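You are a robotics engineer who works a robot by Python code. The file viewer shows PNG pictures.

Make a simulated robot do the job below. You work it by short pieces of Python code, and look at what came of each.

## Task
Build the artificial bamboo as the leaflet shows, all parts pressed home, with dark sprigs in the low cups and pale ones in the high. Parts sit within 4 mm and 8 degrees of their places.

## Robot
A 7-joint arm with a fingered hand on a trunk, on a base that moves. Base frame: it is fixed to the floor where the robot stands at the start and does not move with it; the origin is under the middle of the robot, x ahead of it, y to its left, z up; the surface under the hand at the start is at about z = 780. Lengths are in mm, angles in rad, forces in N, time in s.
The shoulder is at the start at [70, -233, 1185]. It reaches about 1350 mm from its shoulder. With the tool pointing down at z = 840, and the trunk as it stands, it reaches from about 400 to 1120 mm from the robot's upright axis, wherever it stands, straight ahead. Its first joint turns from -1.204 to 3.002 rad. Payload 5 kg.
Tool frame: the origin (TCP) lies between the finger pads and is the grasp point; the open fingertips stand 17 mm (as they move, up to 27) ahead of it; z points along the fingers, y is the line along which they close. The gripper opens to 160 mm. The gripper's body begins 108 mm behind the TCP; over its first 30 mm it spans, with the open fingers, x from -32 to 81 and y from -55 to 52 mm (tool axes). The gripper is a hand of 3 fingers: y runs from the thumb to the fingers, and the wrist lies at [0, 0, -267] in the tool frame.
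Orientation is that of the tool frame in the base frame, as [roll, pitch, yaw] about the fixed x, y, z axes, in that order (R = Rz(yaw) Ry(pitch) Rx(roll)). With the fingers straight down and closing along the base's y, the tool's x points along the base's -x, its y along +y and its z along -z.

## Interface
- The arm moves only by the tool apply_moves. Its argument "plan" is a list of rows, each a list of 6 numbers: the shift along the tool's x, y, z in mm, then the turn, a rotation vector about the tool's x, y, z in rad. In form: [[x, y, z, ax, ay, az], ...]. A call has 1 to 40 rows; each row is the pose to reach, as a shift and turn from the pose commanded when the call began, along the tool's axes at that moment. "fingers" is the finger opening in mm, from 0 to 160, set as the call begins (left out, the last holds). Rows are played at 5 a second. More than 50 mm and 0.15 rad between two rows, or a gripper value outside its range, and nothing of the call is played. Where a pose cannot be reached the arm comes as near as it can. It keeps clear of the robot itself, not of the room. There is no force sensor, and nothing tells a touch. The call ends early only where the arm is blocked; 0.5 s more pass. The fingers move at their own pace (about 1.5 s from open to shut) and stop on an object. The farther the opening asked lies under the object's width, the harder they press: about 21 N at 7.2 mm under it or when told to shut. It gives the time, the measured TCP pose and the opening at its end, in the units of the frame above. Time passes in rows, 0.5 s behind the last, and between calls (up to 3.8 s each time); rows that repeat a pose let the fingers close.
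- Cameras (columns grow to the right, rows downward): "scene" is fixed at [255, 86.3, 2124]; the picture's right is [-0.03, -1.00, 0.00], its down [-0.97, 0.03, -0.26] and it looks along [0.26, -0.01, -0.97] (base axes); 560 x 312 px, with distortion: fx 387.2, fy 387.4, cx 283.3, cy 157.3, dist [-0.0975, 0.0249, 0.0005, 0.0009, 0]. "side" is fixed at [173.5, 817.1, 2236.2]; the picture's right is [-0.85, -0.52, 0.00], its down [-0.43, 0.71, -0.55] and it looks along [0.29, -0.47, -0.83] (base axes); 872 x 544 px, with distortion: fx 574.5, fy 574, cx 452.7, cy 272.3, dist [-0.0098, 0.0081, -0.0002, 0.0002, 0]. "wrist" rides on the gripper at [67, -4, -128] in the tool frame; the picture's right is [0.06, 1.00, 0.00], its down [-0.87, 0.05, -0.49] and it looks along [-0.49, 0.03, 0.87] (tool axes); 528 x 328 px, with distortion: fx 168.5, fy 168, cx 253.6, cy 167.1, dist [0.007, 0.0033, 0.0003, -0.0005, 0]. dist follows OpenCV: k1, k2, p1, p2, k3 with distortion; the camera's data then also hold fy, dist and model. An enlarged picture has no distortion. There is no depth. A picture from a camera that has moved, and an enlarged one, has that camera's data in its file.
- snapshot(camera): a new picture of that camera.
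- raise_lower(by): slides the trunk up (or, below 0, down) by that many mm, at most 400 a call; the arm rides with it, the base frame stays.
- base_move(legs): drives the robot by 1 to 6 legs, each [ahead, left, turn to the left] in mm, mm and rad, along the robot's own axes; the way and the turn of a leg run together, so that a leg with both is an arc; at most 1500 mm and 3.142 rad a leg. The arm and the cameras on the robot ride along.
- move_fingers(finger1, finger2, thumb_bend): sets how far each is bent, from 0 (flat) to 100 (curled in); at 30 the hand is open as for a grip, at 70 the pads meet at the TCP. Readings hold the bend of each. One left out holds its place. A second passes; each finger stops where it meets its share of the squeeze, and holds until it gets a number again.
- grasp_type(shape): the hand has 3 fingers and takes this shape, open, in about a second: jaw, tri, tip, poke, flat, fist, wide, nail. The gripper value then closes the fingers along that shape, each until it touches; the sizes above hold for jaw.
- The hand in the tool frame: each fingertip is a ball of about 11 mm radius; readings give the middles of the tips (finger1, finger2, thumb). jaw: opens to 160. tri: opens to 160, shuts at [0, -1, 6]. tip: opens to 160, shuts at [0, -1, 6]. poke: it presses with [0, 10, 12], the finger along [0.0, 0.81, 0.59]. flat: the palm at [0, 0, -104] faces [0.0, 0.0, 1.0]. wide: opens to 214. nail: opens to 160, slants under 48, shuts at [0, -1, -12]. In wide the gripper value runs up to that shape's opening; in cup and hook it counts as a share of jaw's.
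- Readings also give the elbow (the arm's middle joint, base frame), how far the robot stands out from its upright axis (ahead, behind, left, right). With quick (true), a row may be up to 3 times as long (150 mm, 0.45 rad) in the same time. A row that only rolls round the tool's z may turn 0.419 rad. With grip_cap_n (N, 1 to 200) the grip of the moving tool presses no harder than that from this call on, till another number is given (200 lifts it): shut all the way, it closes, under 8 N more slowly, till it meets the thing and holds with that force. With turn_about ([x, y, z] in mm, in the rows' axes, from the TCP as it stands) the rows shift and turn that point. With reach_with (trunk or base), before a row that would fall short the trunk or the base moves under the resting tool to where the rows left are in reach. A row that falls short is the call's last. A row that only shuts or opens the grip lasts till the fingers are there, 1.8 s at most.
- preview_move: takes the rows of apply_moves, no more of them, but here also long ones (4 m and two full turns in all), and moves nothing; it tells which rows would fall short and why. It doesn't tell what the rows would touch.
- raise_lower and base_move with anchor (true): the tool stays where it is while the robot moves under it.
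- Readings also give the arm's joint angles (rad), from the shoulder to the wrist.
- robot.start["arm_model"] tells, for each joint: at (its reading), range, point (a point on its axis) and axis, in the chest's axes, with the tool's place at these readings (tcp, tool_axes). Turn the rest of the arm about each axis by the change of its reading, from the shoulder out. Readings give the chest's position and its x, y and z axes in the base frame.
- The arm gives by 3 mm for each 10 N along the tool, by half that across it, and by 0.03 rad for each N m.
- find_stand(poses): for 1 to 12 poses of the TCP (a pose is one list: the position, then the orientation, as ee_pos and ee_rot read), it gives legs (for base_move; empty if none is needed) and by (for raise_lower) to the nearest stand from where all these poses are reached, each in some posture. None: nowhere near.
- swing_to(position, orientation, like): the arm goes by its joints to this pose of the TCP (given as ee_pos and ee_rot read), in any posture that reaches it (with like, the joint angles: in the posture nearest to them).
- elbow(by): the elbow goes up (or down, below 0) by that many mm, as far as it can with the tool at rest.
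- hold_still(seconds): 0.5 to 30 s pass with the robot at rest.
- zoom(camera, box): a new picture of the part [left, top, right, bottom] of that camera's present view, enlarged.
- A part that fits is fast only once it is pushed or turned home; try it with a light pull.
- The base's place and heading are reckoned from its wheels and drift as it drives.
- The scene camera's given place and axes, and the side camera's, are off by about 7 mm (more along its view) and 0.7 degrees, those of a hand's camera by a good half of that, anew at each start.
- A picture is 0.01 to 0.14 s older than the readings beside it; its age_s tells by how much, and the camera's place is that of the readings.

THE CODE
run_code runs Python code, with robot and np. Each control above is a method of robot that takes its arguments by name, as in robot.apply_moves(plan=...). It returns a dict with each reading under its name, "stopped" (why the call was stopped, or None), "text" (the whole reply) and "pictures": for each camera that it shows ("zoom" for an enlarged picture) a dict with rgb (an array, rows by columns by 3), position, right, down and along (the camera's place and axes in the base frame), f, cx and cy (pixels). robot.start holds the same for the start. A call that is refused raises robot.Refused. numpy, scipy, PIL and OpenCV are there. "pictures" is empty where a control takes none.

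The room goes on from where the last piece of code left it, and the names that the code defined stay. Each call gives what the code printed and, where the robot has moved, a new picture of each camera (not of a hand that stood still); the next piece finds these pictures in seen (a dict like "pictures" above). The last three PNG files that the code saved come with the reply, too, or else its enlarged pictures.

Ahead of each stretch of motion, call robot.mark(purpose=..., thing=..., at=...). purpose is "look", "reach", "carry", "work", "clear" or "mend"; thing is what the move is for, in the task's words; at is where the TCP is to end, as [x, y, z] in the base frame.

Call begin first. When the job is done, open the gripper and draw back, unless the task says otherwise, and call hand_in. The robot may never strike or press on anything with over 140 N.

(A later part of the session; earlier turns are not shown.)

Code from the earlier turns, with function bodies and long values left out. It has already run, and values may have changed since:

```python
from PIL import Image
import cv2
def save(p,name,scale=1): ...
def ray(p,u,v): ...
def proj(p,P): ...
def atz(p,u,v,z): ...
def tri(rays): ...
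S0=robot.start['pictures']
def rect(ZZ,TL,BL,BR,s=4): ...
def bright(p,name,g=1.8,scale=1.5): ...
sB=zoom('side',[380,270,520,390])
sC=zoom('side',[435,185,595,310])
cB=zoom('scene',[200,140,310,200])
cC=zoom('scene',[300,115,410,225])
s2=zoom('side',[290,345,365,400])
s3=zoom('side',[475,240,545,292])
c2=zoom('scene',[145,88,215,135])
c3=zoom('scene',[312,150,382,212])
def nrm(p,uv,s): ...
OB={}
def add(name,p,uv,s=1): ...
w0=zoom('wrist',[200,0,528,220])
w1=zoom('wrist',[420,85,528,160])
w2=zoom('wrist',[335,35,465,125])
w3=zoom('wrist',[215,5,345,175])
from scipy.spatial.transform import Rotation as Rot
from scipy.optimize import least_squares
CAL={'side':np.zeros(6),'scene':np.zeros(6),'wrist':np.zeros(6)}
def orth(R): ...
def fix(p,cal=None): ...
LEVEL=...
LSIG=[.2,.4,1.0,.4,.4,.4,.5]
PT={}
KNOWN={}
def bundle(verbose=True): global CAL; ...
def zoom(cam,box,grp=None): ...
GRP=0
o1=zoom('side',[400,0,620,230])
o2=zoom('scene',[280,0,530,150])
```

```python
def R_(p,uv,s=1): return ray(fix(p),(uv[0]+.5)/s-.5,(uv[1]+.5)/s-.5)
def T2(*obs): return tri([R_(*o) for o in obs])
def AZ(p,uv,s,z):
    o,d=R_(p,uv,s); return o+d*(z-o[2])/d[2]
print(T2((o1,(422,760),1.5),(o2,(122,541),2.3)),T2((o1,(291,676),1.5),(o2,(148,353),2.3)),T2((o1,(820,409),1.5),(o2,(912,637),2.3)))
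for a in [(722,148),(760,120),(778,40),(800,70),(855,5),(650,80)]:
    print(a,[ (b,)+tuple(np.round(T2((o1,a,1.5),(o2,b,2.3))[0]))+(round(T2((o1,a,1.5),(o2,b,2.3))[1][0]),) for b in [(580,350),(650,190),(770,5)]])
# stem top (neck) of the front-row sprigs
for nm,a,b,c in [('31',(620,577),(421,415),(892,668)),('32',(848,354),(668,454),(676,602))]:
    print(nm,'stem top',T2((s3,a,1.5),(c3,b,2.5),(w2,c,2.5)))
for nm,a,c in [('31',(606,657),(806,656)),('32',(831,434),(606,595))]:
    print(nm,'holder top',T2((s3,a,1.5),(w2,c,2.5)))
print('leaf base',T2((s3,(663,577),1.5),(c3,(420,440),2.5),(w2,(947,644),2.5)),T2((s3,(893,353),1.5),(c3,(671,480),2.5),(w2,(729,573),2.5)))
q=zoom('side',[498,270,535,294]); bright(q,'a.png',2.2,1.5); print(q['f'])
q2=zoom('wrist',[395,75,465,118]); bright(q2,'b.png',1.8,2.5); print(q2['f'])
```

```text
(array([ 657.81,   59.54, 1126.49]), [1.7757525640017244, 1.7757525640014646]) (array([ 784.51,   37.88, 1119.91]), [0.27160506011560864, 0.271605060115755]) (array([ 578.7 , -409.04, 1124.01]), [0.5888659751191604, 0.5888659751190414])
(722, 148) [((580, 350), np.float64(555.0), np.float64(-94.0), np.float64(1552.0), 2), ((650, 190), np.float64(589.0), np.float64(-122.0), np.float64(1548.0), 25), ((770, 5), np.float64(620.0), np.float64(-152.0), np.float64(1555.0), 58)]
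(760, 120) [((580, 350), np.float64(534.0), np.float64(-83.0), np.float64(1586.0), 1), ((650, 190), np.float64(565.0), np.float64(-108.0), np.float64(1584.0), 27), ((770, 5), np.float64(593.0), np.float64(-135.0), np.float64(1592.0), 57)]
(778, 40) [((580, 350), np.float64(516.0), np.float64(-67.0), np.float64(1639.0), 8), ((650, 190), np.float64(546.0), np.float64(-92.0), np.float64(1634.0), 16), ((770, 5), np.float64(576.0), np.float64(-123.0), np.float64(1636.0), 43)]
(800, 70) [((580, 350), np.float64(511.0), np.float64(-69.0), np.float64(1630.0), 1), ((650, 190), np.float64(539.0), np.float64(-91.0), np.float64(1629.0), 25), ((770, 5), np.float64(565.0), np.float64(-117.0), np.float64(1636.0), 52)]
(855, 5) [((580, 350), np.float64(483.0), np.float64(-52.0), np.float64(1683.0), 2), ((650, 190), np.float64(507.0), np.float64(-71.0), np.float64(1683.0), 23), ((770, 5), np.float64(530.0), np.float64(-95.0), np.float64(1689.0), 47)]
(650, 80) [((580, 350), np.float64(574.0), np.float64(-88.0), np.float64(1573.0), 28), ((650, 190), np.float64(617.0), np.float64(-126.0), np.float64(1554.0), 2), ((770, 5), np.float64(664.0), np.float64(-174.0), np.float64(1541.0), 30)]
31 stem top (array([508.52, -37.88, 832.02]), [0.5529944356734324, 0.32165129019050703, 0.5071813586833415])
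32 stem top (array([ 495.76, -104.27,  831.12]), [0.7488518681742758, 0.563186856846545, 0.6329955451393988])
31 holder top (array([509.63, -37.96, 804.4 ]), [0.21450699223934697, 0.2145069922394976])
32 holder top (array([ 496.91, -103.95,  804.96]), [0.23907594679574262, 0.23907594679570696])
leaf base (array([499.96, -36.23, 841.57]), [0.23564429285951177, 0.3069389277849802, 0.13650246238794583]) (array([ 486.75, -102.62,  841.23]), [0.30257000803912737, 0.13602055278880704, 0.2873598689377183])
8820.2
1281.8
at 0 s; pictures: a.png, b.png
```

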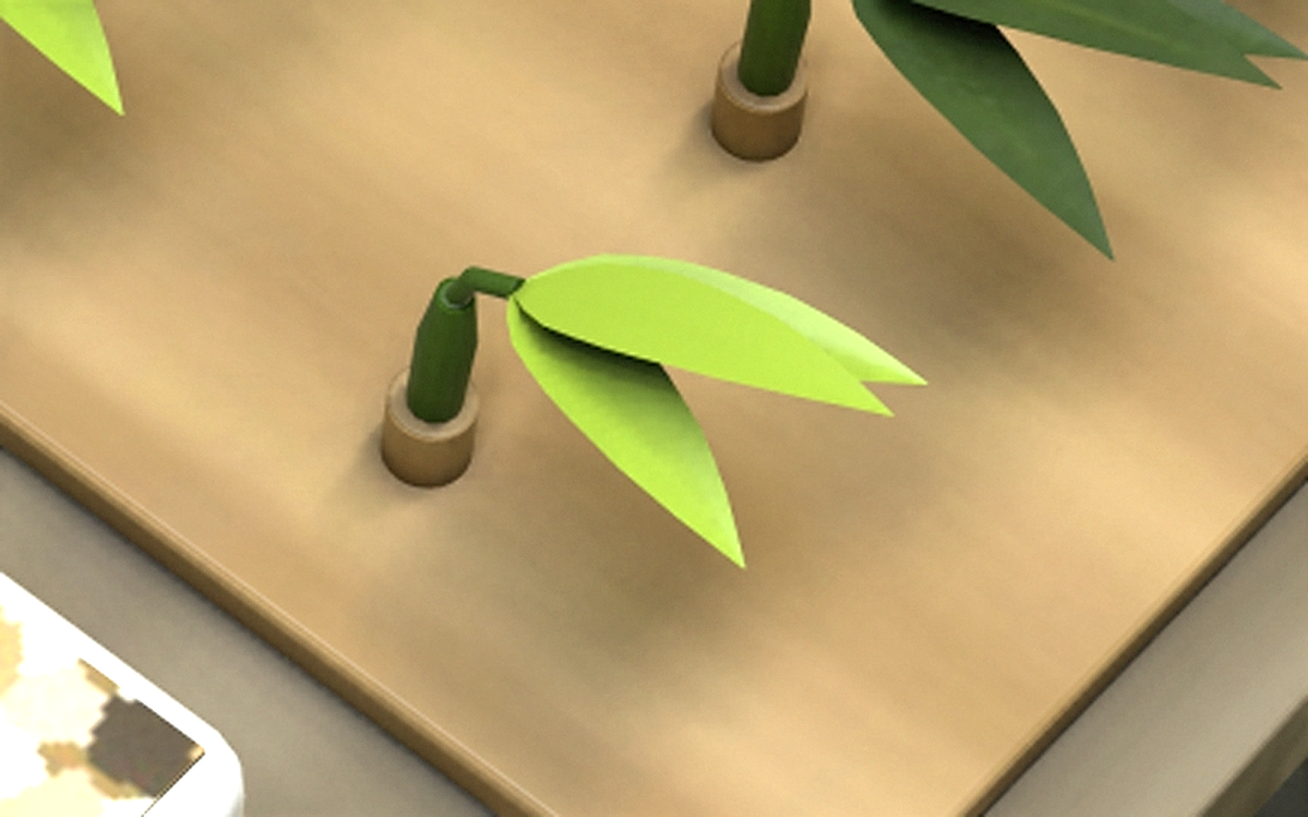

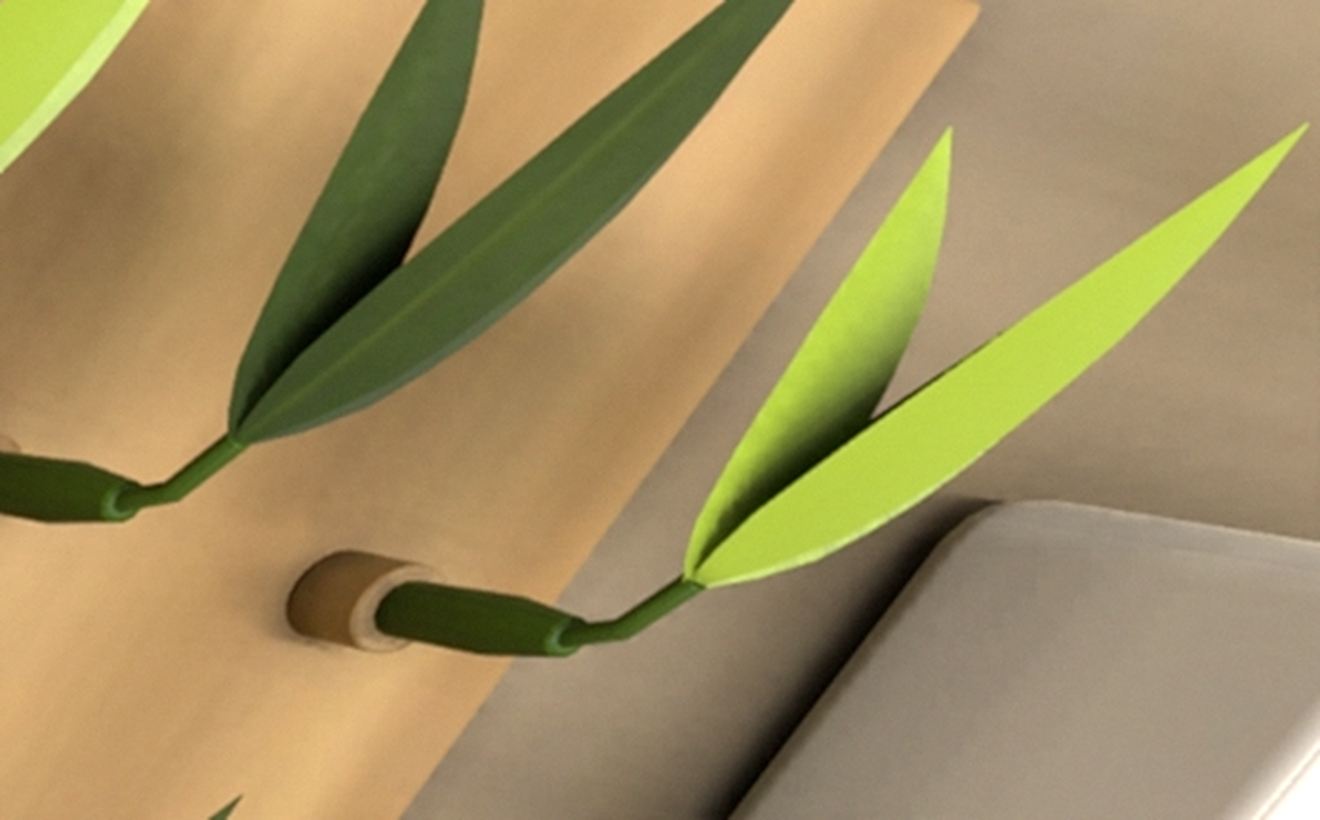

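```python
AM=robot.start['arm_model']
q0=np.array(AM['at']); JP=np.array(AM['point']); JA=np.array(AM['axis']); JA=JA/np.linalg.norm(JA,axis=1)[:,None]; JR=np.array(AM['range'])
TCP0=np.array(AM['tcp']); TA0=orth(np.array(AM['tool_axes']).T)
ST=robot.start
def chest(st=None):
    st=st or ST; return np.array(st['chest position']),orth(np.array(st['chest axes']).T)
def fk(q,ch=None):
    t,R=ch or chest(); t=t.copy(); R=R.copy(); pts=[];axs=[]
    for i in range(7):
        pts.append(R@JP[i]+t); axs.append(R@JA[i])
        Ri=Rot.from_rotvec(JA[i]*(q[i]-q0[i])).as_matrix()
        t=t+R@(JP[i]-Ri@JP[i]); R=R@Ri
    return R@TCP0+t,R@TA0,np.array(pts),np.array(axs)
def pose(st): return np.array(st['ee_pos'],float),Rot.from_euler('xyz',st['ee_rot']).as_matrix()
print(fk(q0)[:3],pose(ST))
def az(a): a=np.radians(a); return np.array([np.cos(a),np.sin(a),0.])
def ori(xaz,lean=0,leanaz=0):
    x=az(xaz); z=np.array([0,0,-1.]); R=np.array([x,np.cross(z,x),z]).T
    return Rot.from_rotvec(np.cross([0,0,1],az(leanaz))*np.radians(lean)).as_matrix()@R
def ik(P,R,qs,ch=None,it=60):
    q=np.array(qs,float)
    for _ in range(it):
        p,r,pts,axs=fk(q,ch)
        e=np.concatenate([(P-p)/300,Rot.from_matrix(R@r.T).as_rotvec()])
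        if np.linalg.norm(e)<2e-4: break
        J=np.vstack([np.cross(axs,p-pts).T/300,axs.T])
        m=np.minimum(q-JR[:,0],JR[:,1]-q); w=np.clip(m/0.4,0.02,1)
        if np.linalg.norm(e)>.3: e*=.3/np.linalg.norm(e)
        W=np.diag(w); dq=W@J.T@np.linalg.solve(J@W@J.T+1e-4*np.eye(6),e)
        q=np.clip(q+dq,JR[:,0]+.01,JR[:,1]-.01)
    p,r,pts,axs=fk(q,ch)
    return q,np.linalg.norm(P-p),np.linalg.norm(Rot.from_matrix(R@r.T).as_rotvec()),pts
rng=np.random.default_rng(0)
def sols(P,R,n=25,dz=0):
    c=chest(); c=(c[0]+[0,0,dz],c[1]); out=[]
    for i in range(n):
        q,e,a,pts=ik(np.array(P,float),R,np.clip(q0+rng.normal(0,.8,7),JR[:,0]+.2,JR[:,1]-.2),c)
        if e<1 and a<.005: out.append((np.minimum(q-JR[:,0],JR[:,1]-q).min(),q,pts[3]))
    out.sort(key=lambda x:-x[0]); return out
for nm,P,R in [('cane',[680,518,910],ori(170)),('PY',[543,87,990],ori(170)),
  ('sprigF x=leaf',[509,-38,824],ori(170)),('sprigF x=-leaf',[509,-38,824],ori(-10)),
  ('sprigB x=leaf',[705,-74,824],ori(170,30,170)),('sprigB x=-leaf',[705,-74,824],ori(-10,30,170)),
  ('pale x=leaf',[598,292,990],ori(-55,30,-55)),('pale x=-leaf',[598,292,990],ori(125,30,-55)),
  ('pale0 x=leaf',[557,67,970],ori(-55)),('pale0 x=-leaf',[557,67,970],ori(125)),
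  ('dark x=leaf',[570,331,970],ori(125,30,125)),('dark x=-leaf',[570,331,970],ori(-55,30,125))]:
    s=sols(P,R); print(nm,len(s),*( (round(s[0][0],2),s[0][1],s[0][2]) if s else ()))
```

```text
(array([ 516.82, -454.11, 1144.62]), array([[-1.,  0.,  0.],
       [ 0.,  1., -0.],
       [-0., -0., -1.]]), array([[  69.1 , -144.5 , 1184.96],
       [  69.1 , -232.51, 1184.92],
       [  74.94, -360.16, 1294.77],
       [ 124.83, -650.38, 1557.81],
       [ 471.16, -413.81, 1484.03],
       [ 516.5 , -452.94, 1411.33],
       [ 516.58, -453.17, 1356.33]])) (array([ 520.4, -460.7, 1140.3]), array([[-1.,  0., -0.],
       [ 0.,  1., -0.],
       [ 0., -0., -1.]]))
cane 0
PY 4 0.12 [ 2.02  0.26 -1.68  2.12 -1.34  0.37  2.05] [ 569.36 -338.23 1420.27]
sprigF x=leaf 4 0.04 [ 2.34  0.07 -2.53  2.34 -0.47  0.11  2.1 ] [ 492.63 -250.8  1555.23]
sprigF x=-leaf 3 0.02 [ 1.68  0.47 -1.7   2.32 -1.45  0.02 -1.12] [ 583.89 -454.24 1236.29]
sprigB x=leaf 5 0.03 [ 1.76  0.44 -1.9   2.17 -1.44 -0.49  1.91] [ 584.05 -442.08 1272.8 ]
sprigB x=-leaf 2 0.08 [ 2.2   0.13 -2.48  2.2  -0.82 -0.35 -1.12] [ 539.44 -284.4  1489.75]
pale x=leaf 5 0.55 [ 1.96  0.14 -1.83  1.76 -0.77  0.58 -0.33] [ 590.86 -276.99 1391.36]
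pale x=-leaf 3 0.16 [ 2.01  0.13 -1.89  1.76 -0.69  0.6   2.85] [ 582.24 -271.54 1412.95]
pale0 x=leaf 1 0.01 [ 1.9   0.3  -1.61  2.11 -1.46  0.3  -0.35] [ 587.83 -360.49 1362.03]
pale0 x=-leaf 6 0.06 [ 1.94  0.29 -1.66  2.12 -1.4   0.32  2.79] [ 581.08 -359.62 1381.27]
dark x=leaf 0
dark x=-leaf 0
at 0 s; pictures: none, as the robot has not moved
```

```python
import time
def rodr(a,t):
    K=np.array([[0,-a[2],a[1]],[a[2],0,-a[0]],[-a[1],a[0],0]]); return np.eye(3)+np.sin(t)*K+(1-np.cos(t))*(K@K)
KK=[np.array([[0,-a[2],a[1]],[a[2],0,-a[0]],[-a[1],a[0],0]]) for a in JA]; KK2=[k@k for k in KK]; I3=np.eye(3)
def fkb(Q,ch):
    n=len(Q); t=np.tile(ch[0],(n,1)).astype(float); R=np.tile(ch[1],(n,1,1)); pts=np.zeros((n,7,3)); axs=np.zeros((n,7,3))
    for i in range(7):
        pts[:,i]=R@JP[i]+t; axs[:,i]=R@JA[i]; d=(Q[:,i]-q0[i])[:,None,None]
        Ri=I3+np.sin(d)*KK[i]+(1-np.cos(d))*KK2[i]
        t=t+np.einsum('nij,nj->ni',R,JP[i]-Ri@JP[i]); R=R@Ri
    return R@TCP0+t,R@TA0,pts,axs
def ikb(P,R,Q,ch,it=80):
    Q=Q.copy()
    for _ in range(it):
        p,r,pts,axs=fkb(Q,ch)
        e=np.concatenate([(P-p)/300,Rot.from_matrix(R@r.transpose(0,2,1)).as_rotvec()],1)
        n=np.linalg.norm(e,axis=1,keepdims=True); e=e*np.minimum(1,.3/np.maximum(n,1e-9))
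        J=np.concatenate([np.cross(axs,p[:,None]-pts)/300,axs],2).transpose(0,2,1)
        dq=np.einsum('nji,nj->ni',J,np.linalg.solve(J@J.transpose(0,2,1)+1e-3*np.eye(6),e[...,None])[...,0])
        Q=np.clip(Q+dq,JR[:,0],JR[:,1])
    p,r,pts,axs=fkb(Q,ch)
    ok=(np.linalg.norm(P-p,axis=1)<1)&(np.linalg.norm(Rot.from_matrix(R@r.transpose(0,2,1)).as_rotvec(),axis=1)<.005)
    return Q[ok],pts[ok]
def marg(Q): return np.minimum(Q-JR[:,0],JR[:,1]-Q).min(-1)
SEED=rng.uniform(JR[:,0],JR[:,1],(200,7))
def stand(dx,dy,yaw,dz):
    c=chest(robot.start); Rz=rodr([0,0,1],np.radians(yaw)); return (c[0]+[dx,dy,dz],Rz@c[1])
KEY=[('cane',[680,518,910],ori(170)),('caneUp',[680,518,1050],ori(170)),('PY',[543,87,990],ori(170)),('PG3',[564,199,1170],ori(170)),
  ('sF+',[509,-38,824],ori(170)),('sF4',[470,-236,824],ori(170)),
  ('sB+',[705,-74,824],ori(170,30,170)),('sB4',[668,-272,824],ori(170,30,170)),
  ('pale30',[598,292,990],ori(-55,30,-55)),
  ('pale0',[557,67,1050],ori(-55)),
  ('dark30',[570,331,970],ori(125,30,125)),('dark30y',[529,106,950],ori(125,30,125)),('dark0',[550,219,1100],ori(125)),('crown',[800,495,830],ori(170,40,170))]
t=time.time()
for sd in [(0,0,0,0),(0,0,0,180),(0,0,0,360),(0,200,0,200),(0,200,0,360),(-100,200,0,360),(-100,0,0,360),(-200,100,0,250)]:
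    o=[]
    for nm,P,R in KEY:
        Q,pts=ikb(np.array(P,float),R,SEED,stand(*sd),50)
        o.append(f'{nm}:{marg(Q).max():.2f}' if len(Q) else f'{nm}:--')
    print(sd,' '.join(o))
print(time.time()-t)
```

```text
(0, 0, 0, 0) cane:-- caneUp:-- PY:0.38 PG3:0.44 sF+:0.19 sF4:0.01 sB+:0.33 sB4:0.18 pale30:0.56 pale0:0.40 dark30:-- dark30y:-- dark0:0.18 crown:--
(0, 0, 0, 180) cane:-- caneUp:-- PY:0.39 PG3:0.41 sF+:0.33 sF4:0.18 sB+:0.34 sB4:0.35 pale30:0.54 pale0:0.38 dark30:-- dark30y:-- dark0:0.13 crown:--
(0, 0, 0, 360) cane:-- caneUp:-- PY:0.41 PG3:0.37 sF+:0.42 sF4:0.45 sB+:0.67 sB4:0.60 pale30:0.52 pale0:0.44 dark30:-- dark30y:-- dark0:0.18 crown:--
(0, 200, 0, 200) cane:0.20 caneUp:0.21 PY:0.22 PG3:0.32 sF+:0.28 sF4:0.29 sB+:0.44 sB4:0.46 pale30:0.58 pale0:0.21 dark30:-- dark30y:-- dark0:0.20 crown:0.34
(0, 200, 0, 360) cane:0.19 caneUp:0.20 PY:0.36 PG3:0.34 sF+:0.49 sF4:0.52 sB+:0.67 sB4:0.69 pale30:0.62 pale0:0.32 dark30:0.00 dark30y:-- dark0:0.26 crown:0.32
(-100, 200, 0, 360) cane:0.11 caneUp:0.15 PY:0.40 PG3:0.41 sF+:0.48 sF4:0.51 sB+:0.85 sB4:0.86 pale30:0.60 pale0:0.40 dark30:0.11 dark30y:0.13 dark0:0.41 crown:0.23
(-100, 0, 0, 360) cane:-- caneUp:-- PY:0.40 PG3:0.36 sF+:0.44 sF4:0.49 sB+:0.75 sB4:0.79 pale30:0.46 pale0:0.44 dark30:-- dark30y:0.11 dark0:0.33 crown:--
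(-200, 100, 0, 250) cane:-- caneUp:-- PY:0.37 PG3:0.41 sF+:0.44 sF4:0.44 sB+:0.62 sB4:0.70 pale30:0.54 pale0:0.40 dark30:0.00 dark30y:0.22 dark0:0.42 crown:--
23.546077966690063
at 0 s; pictures: none, as the robot has not moved
```

```python
TU=az(-10.3); TV=az(79.7)
def boxd(u,v,z,lo,hi):
    X=np.stack([u,v,z],-1); return np.linalg.norm(np.maximum(0,np.maximum(np.array(lo)-X,X-np.array(hi))),axis=-1)
def obst(X):
    u=X@TU; v=X@TV; z=X[...,2]
    d=[765-u,boxd(u,v,z,[636,-299,1106],[765,176,1124])]
    for k in range(8):
        z0=1124+k*291/8; d.append(boxd(u,v,z,[651+k*73/8,-274,z0],[765,145,z0+291/8]))
    d.append(np.linalg.norm(X-np.array([590,-150,1650]),axis=-1)-135)
    return np.min(d,0)
def armpts(pts,tcp):
    S=pts[:,1];E=pts[:,3];W5=pts[:,4];W6=pts[:,5]; L=[];r=[]
    for a,b,ra,rb,n in((S,E,80,75,8),(E,W5,75,62,8),(W5,W6,62,48,3),(W6,tcp,48,40,2)):
        for s in np.linspace(0,1,n)[:(None if n>2 else 1)]: L.append(a+(b-a)*s); r.append(ra+(rb-ra)*s)
    for s in (.2,.4,.55): L.append(W6+(tcp-W6)*s); r.append(45)
    return np.stack(L,1),np.array(r)
def clear(pts,tcp):
    X,r=armpts(pts,np.broadcast_to(tcp,pts[:,0].shape)); return (obst(X)-r).min(1)
KEY=[('cane',[680,518,910],ori(170)),('PY',[543,87,990],ori(170)),('PG3',[564,199,1170],ori(170)),
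  ('sF1',[509,-38,824],ori(170)),('sF4',[474,-236,824],ori(170)),('sM1',[607,-56,824],ori(170,10,170)),
  ('sB1',[705,-74,824],ori(170,28,170)),('sB4',[669,-272,824],ori(170,28,170)),
  ('pale28B',[598,292,990],ori(-55,28,-55)),('pale28G',[577,180,1130],ori(-55,28,-55)),
  ('pale0',[557,67,1050],ori(-55)),
  ('dark28B',[570,331,970],ori(125,28,125)),('dark28y',[529,106,950],ori(125,28,125)),('dark0',[550,219,1100],ori(125)),('crown',[810,495,830],ori(170,40,170))]
SEED=rng.uniform(JR[:,0],JR[:,1],(90,7))
def ev(sd,show=False):
    o=[]
    for nm,P,R in KEY:
        Q,pts=ikb(np.array(P,float),R,SEED,stand(*sd),40)
        if len(Q):
            c=clear(pts,np.array(P,float)); m=np.where(c>5,marg(Q),-1); i=m.argmax(); o.append(m[i])
            if show: print(nm,round(m[i],2),Q[i],pts[i,3].round(),round(c[i]))
        else: o.append(-2)
    return np.array(o)
t=time.time(); print([k[0] for k in KEY])
for dy in (250,400,550):
  for dx in (-100,30):
    for yaw in (-10,15):
      for dz in (100,300):
        sd=(dx+0.18*dy,dy,yaw,dz); print(np.round(sd),ev(sd))
print(time.time()-t)
```

```text
['cane', 'PY', 'PG3', 'sF1', 'sF4', 'sM1', 'sB1', 'sB4', 'pale28B', 'pale28G', 'pale0', 'dark28B', 'dark28y', 'dark0', 'crown']
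[-55. 250. -10. 100.] [ 0.08  0.13  0.    0.31  0.27  0.37  0.22  0.55  0.56  0.29  0.37  0.11 -1.    0.03  0.19]
[-55. 250. -10. 300.] [ 0.06  0.28  0.    0.38  0.46  0.45  0.63  0.75  0.49  0.08  0.    0.01 -1.    0.    0.21]
[-55. 250.  15. 100.] [ 0.23  0.15  0.    0.18  0.27  0.28  0.18  0.43  0.48  0.23  0.07 -2.   -2.   -1.    0.26]
[-55. 250.  15. 300.] [ 0.39  0.12 -1.    0.42  0.5   0.22  0.55  0.67  0.44  0.1   0.02 -2.   -2.   -1.    0.61]
[ 75. 250. -10. 100.] [ 0.12  0.09  0.    0.1   0.17  0.21  0.15  0.13 -1.    0.15  0.11 -2.   -2.    0.05  0.21]
[ 75. 250. -10. 300.] [ 0.1   0.07  0.    0.36  0.42  0.2   0.53  0.59 -1.    0.12  0.   -2.   -2.    0.    0.31]
[ 75. 250.  15. 100.] [ 0.37 -2.   -1.   -2.    0.06  0.03  0.1   0.06 -1.    0.11 -2.    0.08 -2.   -2.    0.11]
[ 75. 250.  15. 300.] [ 0.   -1.   -2.    0.22  0.32  0.24  0.35  0.48 -1.    0.13 -2.    0.13 -1.   -2.    0.38]
[-28. 400. -10. 100.] [0.32 0.13 0.03 0.3  0.29 0.39 0.22 0.63 0.44 0.41 0.25 0.14 0.02 0.1  0.35]
[-28. 400. -10. 300.] [ 0.3   0.32  0.    0.47  0.48  0.56  0.71  0.84  0.46  0.    0.    0.14 -1.    0.    0.49]
[-28. 400.  15. 100.] [ 0.27  0.11  0.19  0.23  0.44  0.34  0.16  0.59  0.32  0.36  0.16 -2.   -2.    0.11  0.25]
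[-28. 400.  15. 300.] [ 0.42  0.24  0.03  0.47  0.64  0.57  0.64  0.79  0.46  0.07  0.2  -2.    0.02  0.    0.6 ]
[102. 400. -10. 100.] [ 0.35  0.02  0.    0.14  0.34  0.25  0.14  0.49  0.31  0.28  0.07 -2.   -2.    0.    0.19]
[102. 400. -10. 300.] [ 0.3   0.16  0.    0.39  0.53  0.48  0.56  0.72  0.43  0.09  0.   -2.   -2.    0.    0.51]
[102. 400.  15. 100.] [ 0.   -2.   -2.    0.01  0.28  0.11  0.08  0.4   0.08  0.08 -2.   -2.   -2.   -2.    0.09]
[102. 400.  15. 300.] [-1.   -2.   -2.    0.28  0.49  0.36  0.45  0.62  0.03  0.1  -2.    0.05 -2.   -2.    0.4 ]
[ -1. 550. -10. 100.] [0.43 0.32 0.18 0.25 0.43 0.36 0.62 0.68 0.32 0.25 0.23 0.06 0.02 0.18 0.37]
[ -1. 550. -10. 300.] [0.39 0.32 0.14 0.47 0.52 0.61 0.83 0.89 0.44 0.   0.3  0.2  0.13 0.3  0.74]
[ -1. 550.  15. 100.] [ 0.34  0.19  0.18  0.38  0.59  0.47  0.53  0.65  0.36  0.42  0.24 -2.   -2.    0.1   0.3 ]
[ -1. 550.  15. 300.] [ 0.33  0.3   0.13  0.59  0.81  0.68  0.74  0.91  0.42  0.19  0.3  -2.    0.13  0.11  0.67]
[129. 550. -10. 100.] [ 0.24  0.09  0.09  0.27  0.57  0.37  0.44  0.71  0.27  0.32  0.13 -2.   -2.    0.01  0.24]
[129. 550. -10. 300.] [ 0.33  0.21  0.03  0.51  0.54  0.6   0.67  0.92  0.4   0.04  0.2  -2.    0.06 -1.    0.59]
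[129. 550.  15. 100.] [ 0.   -2.   -2.    0.2   0.54  0.29  0.34  0.48  0.09  0.17  0.01 -2.   -2.   -2.    0.18]
[129. 550.  15. 300.] [-1.    0.09 -2.    0.43  0.72  0.5   0.56  0.81  0.24  0.18  0.08 -2.   -2.   -2.    0.48]
32.39789438247681
at 0 s; pictures: none, as the robot has not moved
```

```python
for k in S0: S0[k]['cam']=k
print('chair leg',AZ(S0['side'],(765,516),1,0),'seat',AZ(S0['side'],(798,530),1,450),AZ(S0['side'],(850,482),1,450),AZ(S0['side'],(850,482),1,800),AZ(S0['side'],(798,530),1,800))
print('base front',AZ(S0['side'],(533,450),1,150),AZ(S0['side'],(610,534),1,150))
q=zoom('side',[560,340,872,544]); bright(q,'a.png',2.2,1.3)
for dy in (400,520,640):
  for dx in (-260,-170):
    for yaw in (-10,10):
      for dz in (0,200):
        sd=(dx+0.18*dy,dy,yaw,dz); print(np.round(sd),ev(sd))
```

```text
chair leg [-585.21 -117.52    0.  ] seat [-523.03   58.64  450.  ] [-623.99 -158.63  450.  ] [-467.29   32.07  800.  ] [-386.15  206.68  800.  ]
base front [240.41 155.08 150.  ] [-106.88  270.98  150.  ]
[-188.  400.  -10.    0.] [0.17 0.02 0.   0.23 0.24 0.29 0.4  0.48 0.45 0.29 0.29 0.18 0.16 0.   0.27]
[-188.  400.  -10.  200.] [0.19 0.35 0.05 0.31 0.36 0.4  0.67 0.71 0.47 0.4  0.31 0.27 0.18 0.36 0.34]
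[-188.  400.   10.    0.] [0.33 0.28 0.12 0.46 0.48 0.37 0.38 0.67 0.33 0.18 0.23 0.   0.06 0.04 0.36]
[-188.  400.   10.  200.] [0.3  0.26 0.21 0.38 0.39 0.48 0.7  0.79 0.44 0.24 0.31 0.19 0.07 0.23 0.68]
[-98. 400. -10.   0.] [0.23 0.1  0.   0.18 0.35 0.36 0.39 0.48 0.48 0.36 0.29 0.03 0.   0.16 0.31]
[-98. 400. -10. 200.] [0.19 0.29 0.05 0.33 0.38 0.41 0.66 0.7  0.51 0.33 0.27 0.23 0.06 0.29 0.41]
[-98. 400.  10.   0.] [0.3  0.27 0.14 0.32 0.51 0.44 0.5  0.66 0.33 0.29 0.26 0.03 0.09 0.17 0.22]
[-98. 400.  10. 200.] [ 0.28  0.33  0.07  0.33  0.64  0.42  0.44  0.82  0.45  0.2   0.35  0.12 -1.    0.11  0.53]
[-166.  520.  -10.    0.] [0.28 0.1  0.   0.19 0.36 0.32 0.45 0.52 0.36 0.18 0.21 0.1  0.08 0.11 0.44]
[-166.  520.  -10.  200.] [0.26 0.31 0.05 0.34 0.39 0.45 0.72 0.69 0.44 0.27 0.29 0.27 0.13 0.34 0.55]
[-166.  520.   10.    0.] [0.28 0.33 0.18 0.42 0.54 0.54 0.53 0.67 0.27 0.21 0.32 0.   0.24 0.22 0.38]
[-166.  520.   10.  200.] [0.33 0.41 0.3  0.45 0.46 0.47 0.74 0.85 0.37 0.33 0.42 0.11 0.19 0.32 0.67]
[-76. 520. -10.   0.] [0.17 0.17 0.02 0.3  0.42 0.3  0.43 0.52 0.39 0.22 0.2  0.02 0.   0.11 0.36]
[-76. 520. -10. 200.] [0.24 0.21 0.12 0.36 0.39 0.47 0.71 0.71 0.44 0.35 0.25 0.21 0.08 0.31 0.58]
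[-76. 520.  10.   0.] [0.18 0.3  0.17 0.41 0.59 0.49 0.59 0.74 0.36 0.26 0.3  0.   0.06 0.24 0.27]
[-76. 520.  10. 200.] [0.3  0.37 0.31 0.45 0.7  0.47 0.74 0.96 0.36 0.29 0.39 0.13 0.15 0.26 0.55]
[-145.  640.  -10.    0.] [0.23 0.16 0.08 0.33 0.32 0.35 0.5  0.58 0.25 0.   0.21 0.06 0.14 0.09 0.42]
[-145.  640.  -10.  200.] [0.3  0.24 0.11 0.37 0.41 0.49 0.7  0.77 0.37 0.15 0.27 0.15 0.24 0.24 0.7 ]
[-145.  640.   10.    0.] [0.15 0.45 0.29 0.51 0.57 0.59 0.67 0.79 0.36 0.18 0.46 0.05 0.29 0.26 0.33]
[-145.  640.   10.  200.] [0.34 0.48 0.34 0.37 0.48 0.5  0.82 0.89 0.29 0.38 0.47 0.08 0.37 0.41 0.71]
[-55. 640. -10.   0.] [0.12 0.24 0.11 0.39 0.41 0.34 0.49 0.56 0.27 0.09 0.23 0.   0.22 0.16 0.43]
[-55. 640. -10. 200.] [0.28 0.19 0.18 0.39 0.41 0.51 0.69 0.71 0.38 0.17 0.22 0.18 0.16 0.22 0.68]
[-55. 640.  10.   0.] [0.13 0.42 0.21 0.54 0.62 0.6  0.67 0.73 0.42 0.26 0.41 0.06 0.11 0.27 0.35]
[-55. 640.  10. 200.] [0.31 0.44 0.34 0.69 0.77 0.63 0.87 0.95 0.36 0.45 0.47 0.1  0.2  0.29 0.61]
at 0 s; pictures: a.png
```

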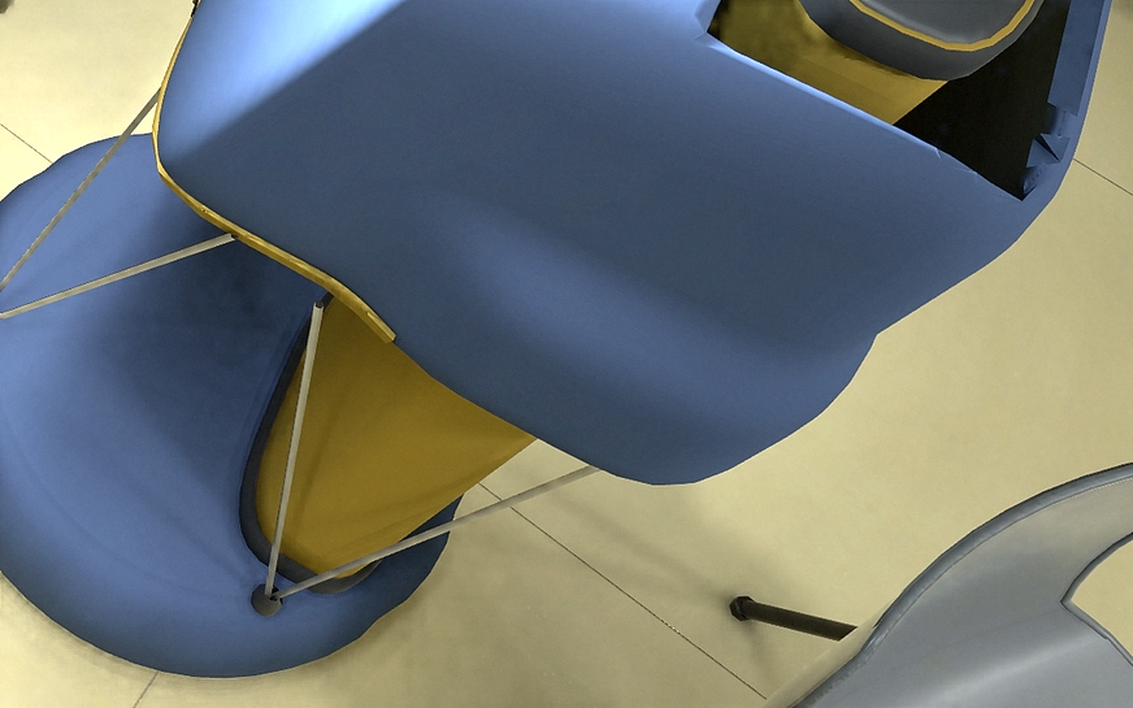

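```python
KEY=[('cane',[680,518,910],ori(170)),('PY',[543,87,990],ori(170)),('PG3',[564,199,1170],ori(170)),
  ('sF1',[509,-38,824],ori(170)),('sF2-',[497,-104,824],ori(-10)),('sB1',[705,-74,824],ori(170,28,170)),('sB2-',[693,-140,824],ori(-10,28,170)),('sB4-',[669,-272,824],ori(-10,28,170)),
  ('pale28B',[598,292,990],ori(-55,28,-55)),('pale28G',[577,180,1130],ori(-55,28,-55)),
  ('pale0',[557,67,1050],ori(-55)),
  ('d28B',[570,331,950],ori(-55,28,125)),('d28G',[550,219,940],ori(-55,28,125)),('d28y',[529,106,930],ori(-55,28,125)),('d0',[550,219,1120],ori(-55)),('crown',[810,495,830],ori(170,40,170))]
SEED=rng.uniform(JR[:,0],JR[:,1],(220,7))
print([k[0] for k in KEY])
for sd in [(-30,560,0,220),(-30,560,10,220),(0,640,0,220),(0,640,10,220),(-60,600,5,220),(-60,600,5,300),(0,640,0,320),(20,720,0,250),(20,720,10,250)]:
    print(sd,ev(sd))
ev((-30,620,3,250),True)
```

```text
['cane', 'PY', 'PG3', 'sF1', 'sF2-', 'sB1', 'sB2-', 'sB4-', 'pale28B', 'pale28G', 'pale0', 'd28B', 'd28G', 'd28y', 'd0', 'crown']
(-30, 560, 0, 220) [0.41 0.38 0.3  0.4  0.38 0.78 0.41 0.44 0.41 0.37 0.4  0.14 0.13 0.11 0.26 0.6 ]
(-30, 560, 10, 220) [0.3  0.32 0.22 0.56 0.58 0.73 0.4  0.42 0.37 0.4  0.33 0.06 0.05 0.12 0.18 0.56]
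(0, 640, 0, 220) [0.33 0.41 0.3  0.44 0.43 0.84 0.4  0.47 0.32 0.39 0.44 0.09 0.06 0.2  0.25 0.63]
(0, 640, 10, 220) [0.32 0.37 0.23 0.63 0.52 0.79 0.43 0.42 0.45 0.42 0.39 0.07 0.09 0.15 0.18 0.57]
(-60, 600, 5, 220) [0.31 0.45 0.35 0.42 0.45 0.86 0.43 0.5  0.38 0.44 0.44 0.11 0.07 0.22 0.31 0.64]
(-60, 600, 5, 300) [0.39 0.35 0.35 0.53 0.37 0.96 0.61 0.63 0.43 0.4  0.47 0.14 0.14 0.24 0.33 0.82]
(0, 640, 0, 320) [0.36 0.34 0.3  0.57 0.37 0.97 0.55 0.67 0.43 0.38 0.45 0.1  0.19 0.3  0.27 0.79]
(20, 720, 0, 250) [0.32 0.5  0.33 0.46 0.33 0.95 0.47 0.56 0.29 0.4  0.46 0.08 0.13 0.28 0.29 0.62]
(20, 720, 10, 250) [0.33 0.47 0.28 0.78 0.47 0.93 0.45 0.56 0.51 0.45 0.48 0.07 0.15 0.25 0.23 0.55]
cane 0.35 [ 1.66  0.54 -2.07  1.84 -1.11 -0.04  1.49] [ 562.  156. 1460.] 122
PY 0.45 [-0.7   1.96  0.23  2.07 -1.    0.04  0.91] [ 247. -116. 1580.] 72
PG3 0.32 [-0.53  2.13  0.43  2.19 -1.15  0.28  1.17] [ 262.  -67. 1685.] 88
sF1 0.45 [ 1.49  1.47 -2.06  1.79 -1.02 -0.12  0.51] [ 169. -158. 1410.] 71
sF2- 0.39 [ 1.6   0.29  2.17  1.7   0.96 -0.04 -1.73] [ 591.  231. 1430.] 72
sB1 0.88 [ 0.89  1.4  -1.42  1.63 -0.58 -0.31  0.3 ] [ 183. -150. 1358.] 17
sB2- 0.48 [ 0.46  0.16  1.16  1.5  -0.96 -1.52  1.57] [314. 280. 950.] 24
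sB4- 0.51 [ 0.6   0.27  1.14  1.31  0.57 -1.5   0.05] [ 372.  224. 1004.] 13
pale28B 0.36 [ 1.77  1.09 -2.11  1.86 -1.1   0.47 -1.36] [ 362.  -76. 1473.] 82
pale28G 0.44 [-0.68  2.09  0.35  1.88 -1.03  0.75 -1.46] [ 285.  -78. 1639.] 28
pale0 0.46 [-0.51  2.07  0.06  2.05 -0.94  0.16 -1.45] [ 241.  -92. 1652.] 65
d28B 0.13 [ 1.84  0.54 -2.4   2.27 -1.34 -0.47 -0.43] [ 548.  149. 1539.] 111
d28G 0.08 [ 1.79  0.87 -2.36  2.29 -1.39 -0.62 -0.68] [ 450.   -1. 1492.] 48
d28y 0.16 [ 1.8   1.2  -2.35  2.25 -1.31 -0.72 -1.06] [ 307. -109. 1461.] 133
d0 0.28 [-0.68  2.09  0.52  2.24 -1.15  0.17 -1.13] [ 285.  -76. 1643.] 82
crown 0.71 [ 0.58  0.59 -0.9   1.78 -0.75 -1.3   0.32] [ 351.  119. 1044.] 89
at 0 s; pictures: none, as the robot has not moved
```

```python
robot.mark(purpose='reach',thing='brown cane',at=[680,518,912])
ST=robot.base_move(legs=[[-30,640,0]])
print(ST['text'])
```

```text
t: 3.7
ee_pos: [492.2, 186.6, 1139.2]
ee_rot: [3.138, -0.002, 3.14]
finger_gap: 159.8
shape: jaw
bend: [30.0, 30.0, 30.0]
fingertips: [[15.4, 90.4, 6.0], [-14.8, 90.9, 5.7], [0.3, -91.7, 4.5]]
joint angles: [-0.052, 2.281, 0.309, 2.189, -1.272, 0.686, 0.86]
elbow: [97.5, -4.5, 1558.0]
trunk travel left (down, up): [-575.0, 365.0]
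robot x, y, heading: [-27.0, 644.8, 0.003]
stands out: [586.0, 280.0, 280.0, 762.0]
chest position: [-26.1, 641.4, 1184.5]
chest axes: [[1.0, 0.0007, -0.0024], [-0.0007, 1.0, 0.0057], [0.0024, -0.0057, 1.0]]
at 4 s; pictures: scene, wrist, side
```

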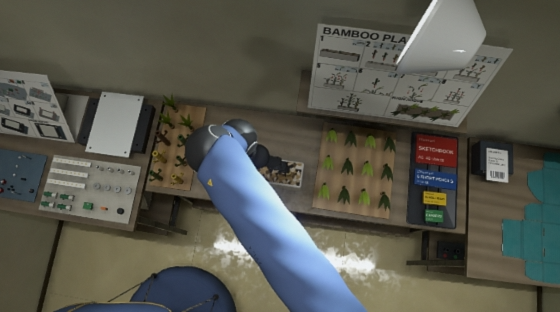

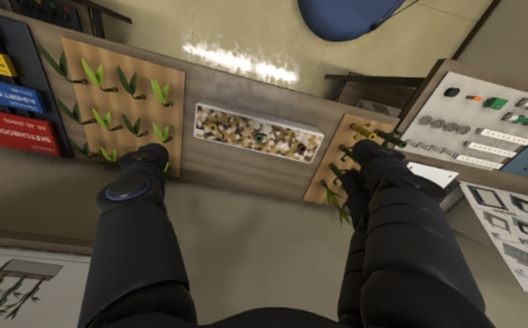

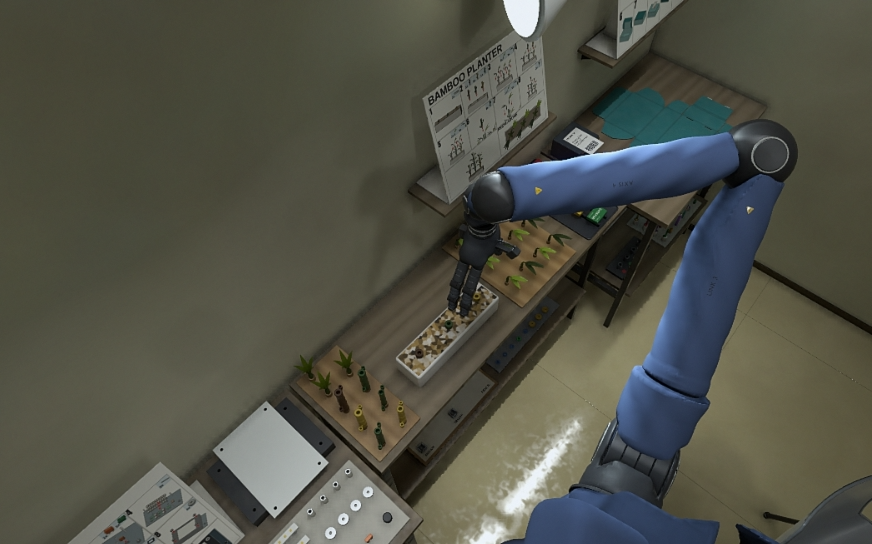

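```python
from scipy import ndimage as ndi
from scipy.optimize import minimize
GRP=1
def base_pic(cam):
    p=robot.snapshot(camera=cam)['pictures'][cam]; p['cam']=cam
    if cam=='wrist': p['grp']=GRP
    return p
def zoom_at(cam,P,mag=6,bp=None):
    bp=bp or base_pic(cam); h,w=bp['rgb'].shape[:2]
    u,v=proj(fix(bp),P)[0]; bw=w/mag; bh=h/mag
    if not(0<=u<w and 0<=v<h): return None
    l=min(max(u-bw/2,0),w-bw); t=min(max(v-bh/2,0),h-bh)
    return zoom(cam,[l,t,l+bw,t+bh])
def patch(p,P,half=15,res=8,ex=(0,-1,0),ey=(-1,0,0)):
    n=int(2*half*res)+1; g=np.linspace(-half,half,n); a,b=np.meshgrid(g,g)
    X=np.array(P,float)+a.reshape(-1,1)*np.array(ex)+b.reshape(-1,1)*np.array(ey)
    q=proj(fix(p),X).astype(np.float32).reshape(n,n,2)
    return cv2.remap(p['rgb'],q[...,0],q[...,1],cv2.INTER_CUBIC)
def ring(p,P,rs,search=4,half=None,res=8):
    half=half or max(rs)+search+2
    im=patch(p,P,half,res); f=ndi.gaussian_filter(np.sqrt(im.astype(float)+4),(1.5,1.5,0))
    gy,gx=np.gradient(f,axis=(0,1)); c0=half*res; th=np.linspace(0,2*np.pi,48,endpoint=False); cs,sn=np.cos(th),np.sin(th)
    def score(c,rs):
        s=0
        for r in rs:
            x=c0+(c[:,0,None]+r*cs)*res; y=c0+(c[:,1,None]+r*sn)*res
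            e=0
            for k in range(3):
                a=ndi.map_coordinates(gx[...,k],[y,x],order=1); b=ndi.map_coordinates(gy[...,k],[y,x],order=1); e=e+(a*cs+b*sn)**2
            s=s+(e**.25).mean(1)
        return s
    g=np.arange(-search,search+.01,.25); C=np.array(np.meshgrid(g,g)).reshape(2,-1).T
    c=C[score(C,rs).argmax()]
    g=np.arange(-.3,.31,.05); C=c+np.array(np.meshgrid(g,g)).reshape(2,-1).T; c=C[score(C,rs).argmax()]
    Q=np.array(P,float)+[-c[1],-c[0],0]
    v=np.clip((im/max(np.percentile(im,98),1))**.8*255,0,255).astype(np.uint8).copy()
    for r in rs:
        for a,b in zip(cs[::2],sn[::2]): cv2.circle(v,(int(round(c0+(c[0]+r*a)*res)),int(round(c0+(c[1]+r*b)*res))),1,(255,0,0),-1)
    return Q,proj(fix(p),Q)[0],v
def sheet(ims,name,cols=6,size=240,labels=None):
    rows=(len(ims)+cols-1)//cols; S=np.zeros((rows*size,cols*size,3),np.uint8)
    for i,im in enumerate(ims):
        t=cv2.resize(im,(size,size),interpolation=cv2.INTER_CUBIC)
        if labels: cv2.putText(t,labels[i],(3,15),0,.5,(255,255,255),1)
        S[i//cols*size:(i//cols+1)*size,i%cols*size:(i%cols+1)*size]=t
    Image.fromarray(S).save(name)
bw=base_pic('wrist'); ims=[];lb=[]
for k in ('PB','PG','PY'):
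    p=zoom_at('wrist',PT[k],6,bw); Q,uv,v=ring(p,PT[k],[10.5,4.5],10); print(k,Q-PT[k]); ims.append(v); lb.append(k)
for k in ('PB','PG','PY'):
  for p in (sB,cB):
    Q,uv,v=ring(p,PT[k],[10.5,4.5],3); print(k,Q-PT[k]); ims.append(v); lb.append(k)
sheet(ims,'a.png',3,400,lb)
wa=zoom('wrist',[180,90,340,180]); bright(wa,'b.png',1.2,2.5)
wb=zoom('wrist',[40,30,200,180]); bright(wb,'c.png',1.5,2.5)
```

```text
PB [1.65 4.8  0.  ]
PG [1.8 4.8 0. ]
PY [1.6 5.6 0. ]
PB [-0.15 -0.1   0.  ]
PB [0.1  0.45 0.  ]
PG [0.4 0.2 0. ]
PG [ 0.6  -0.25  0.  ]
PY [0.3  0.45 0.  ]
PY [ 0.4  -0.05  0.  ]
at 4 s; pictures: a.png, b.png, c.png
```

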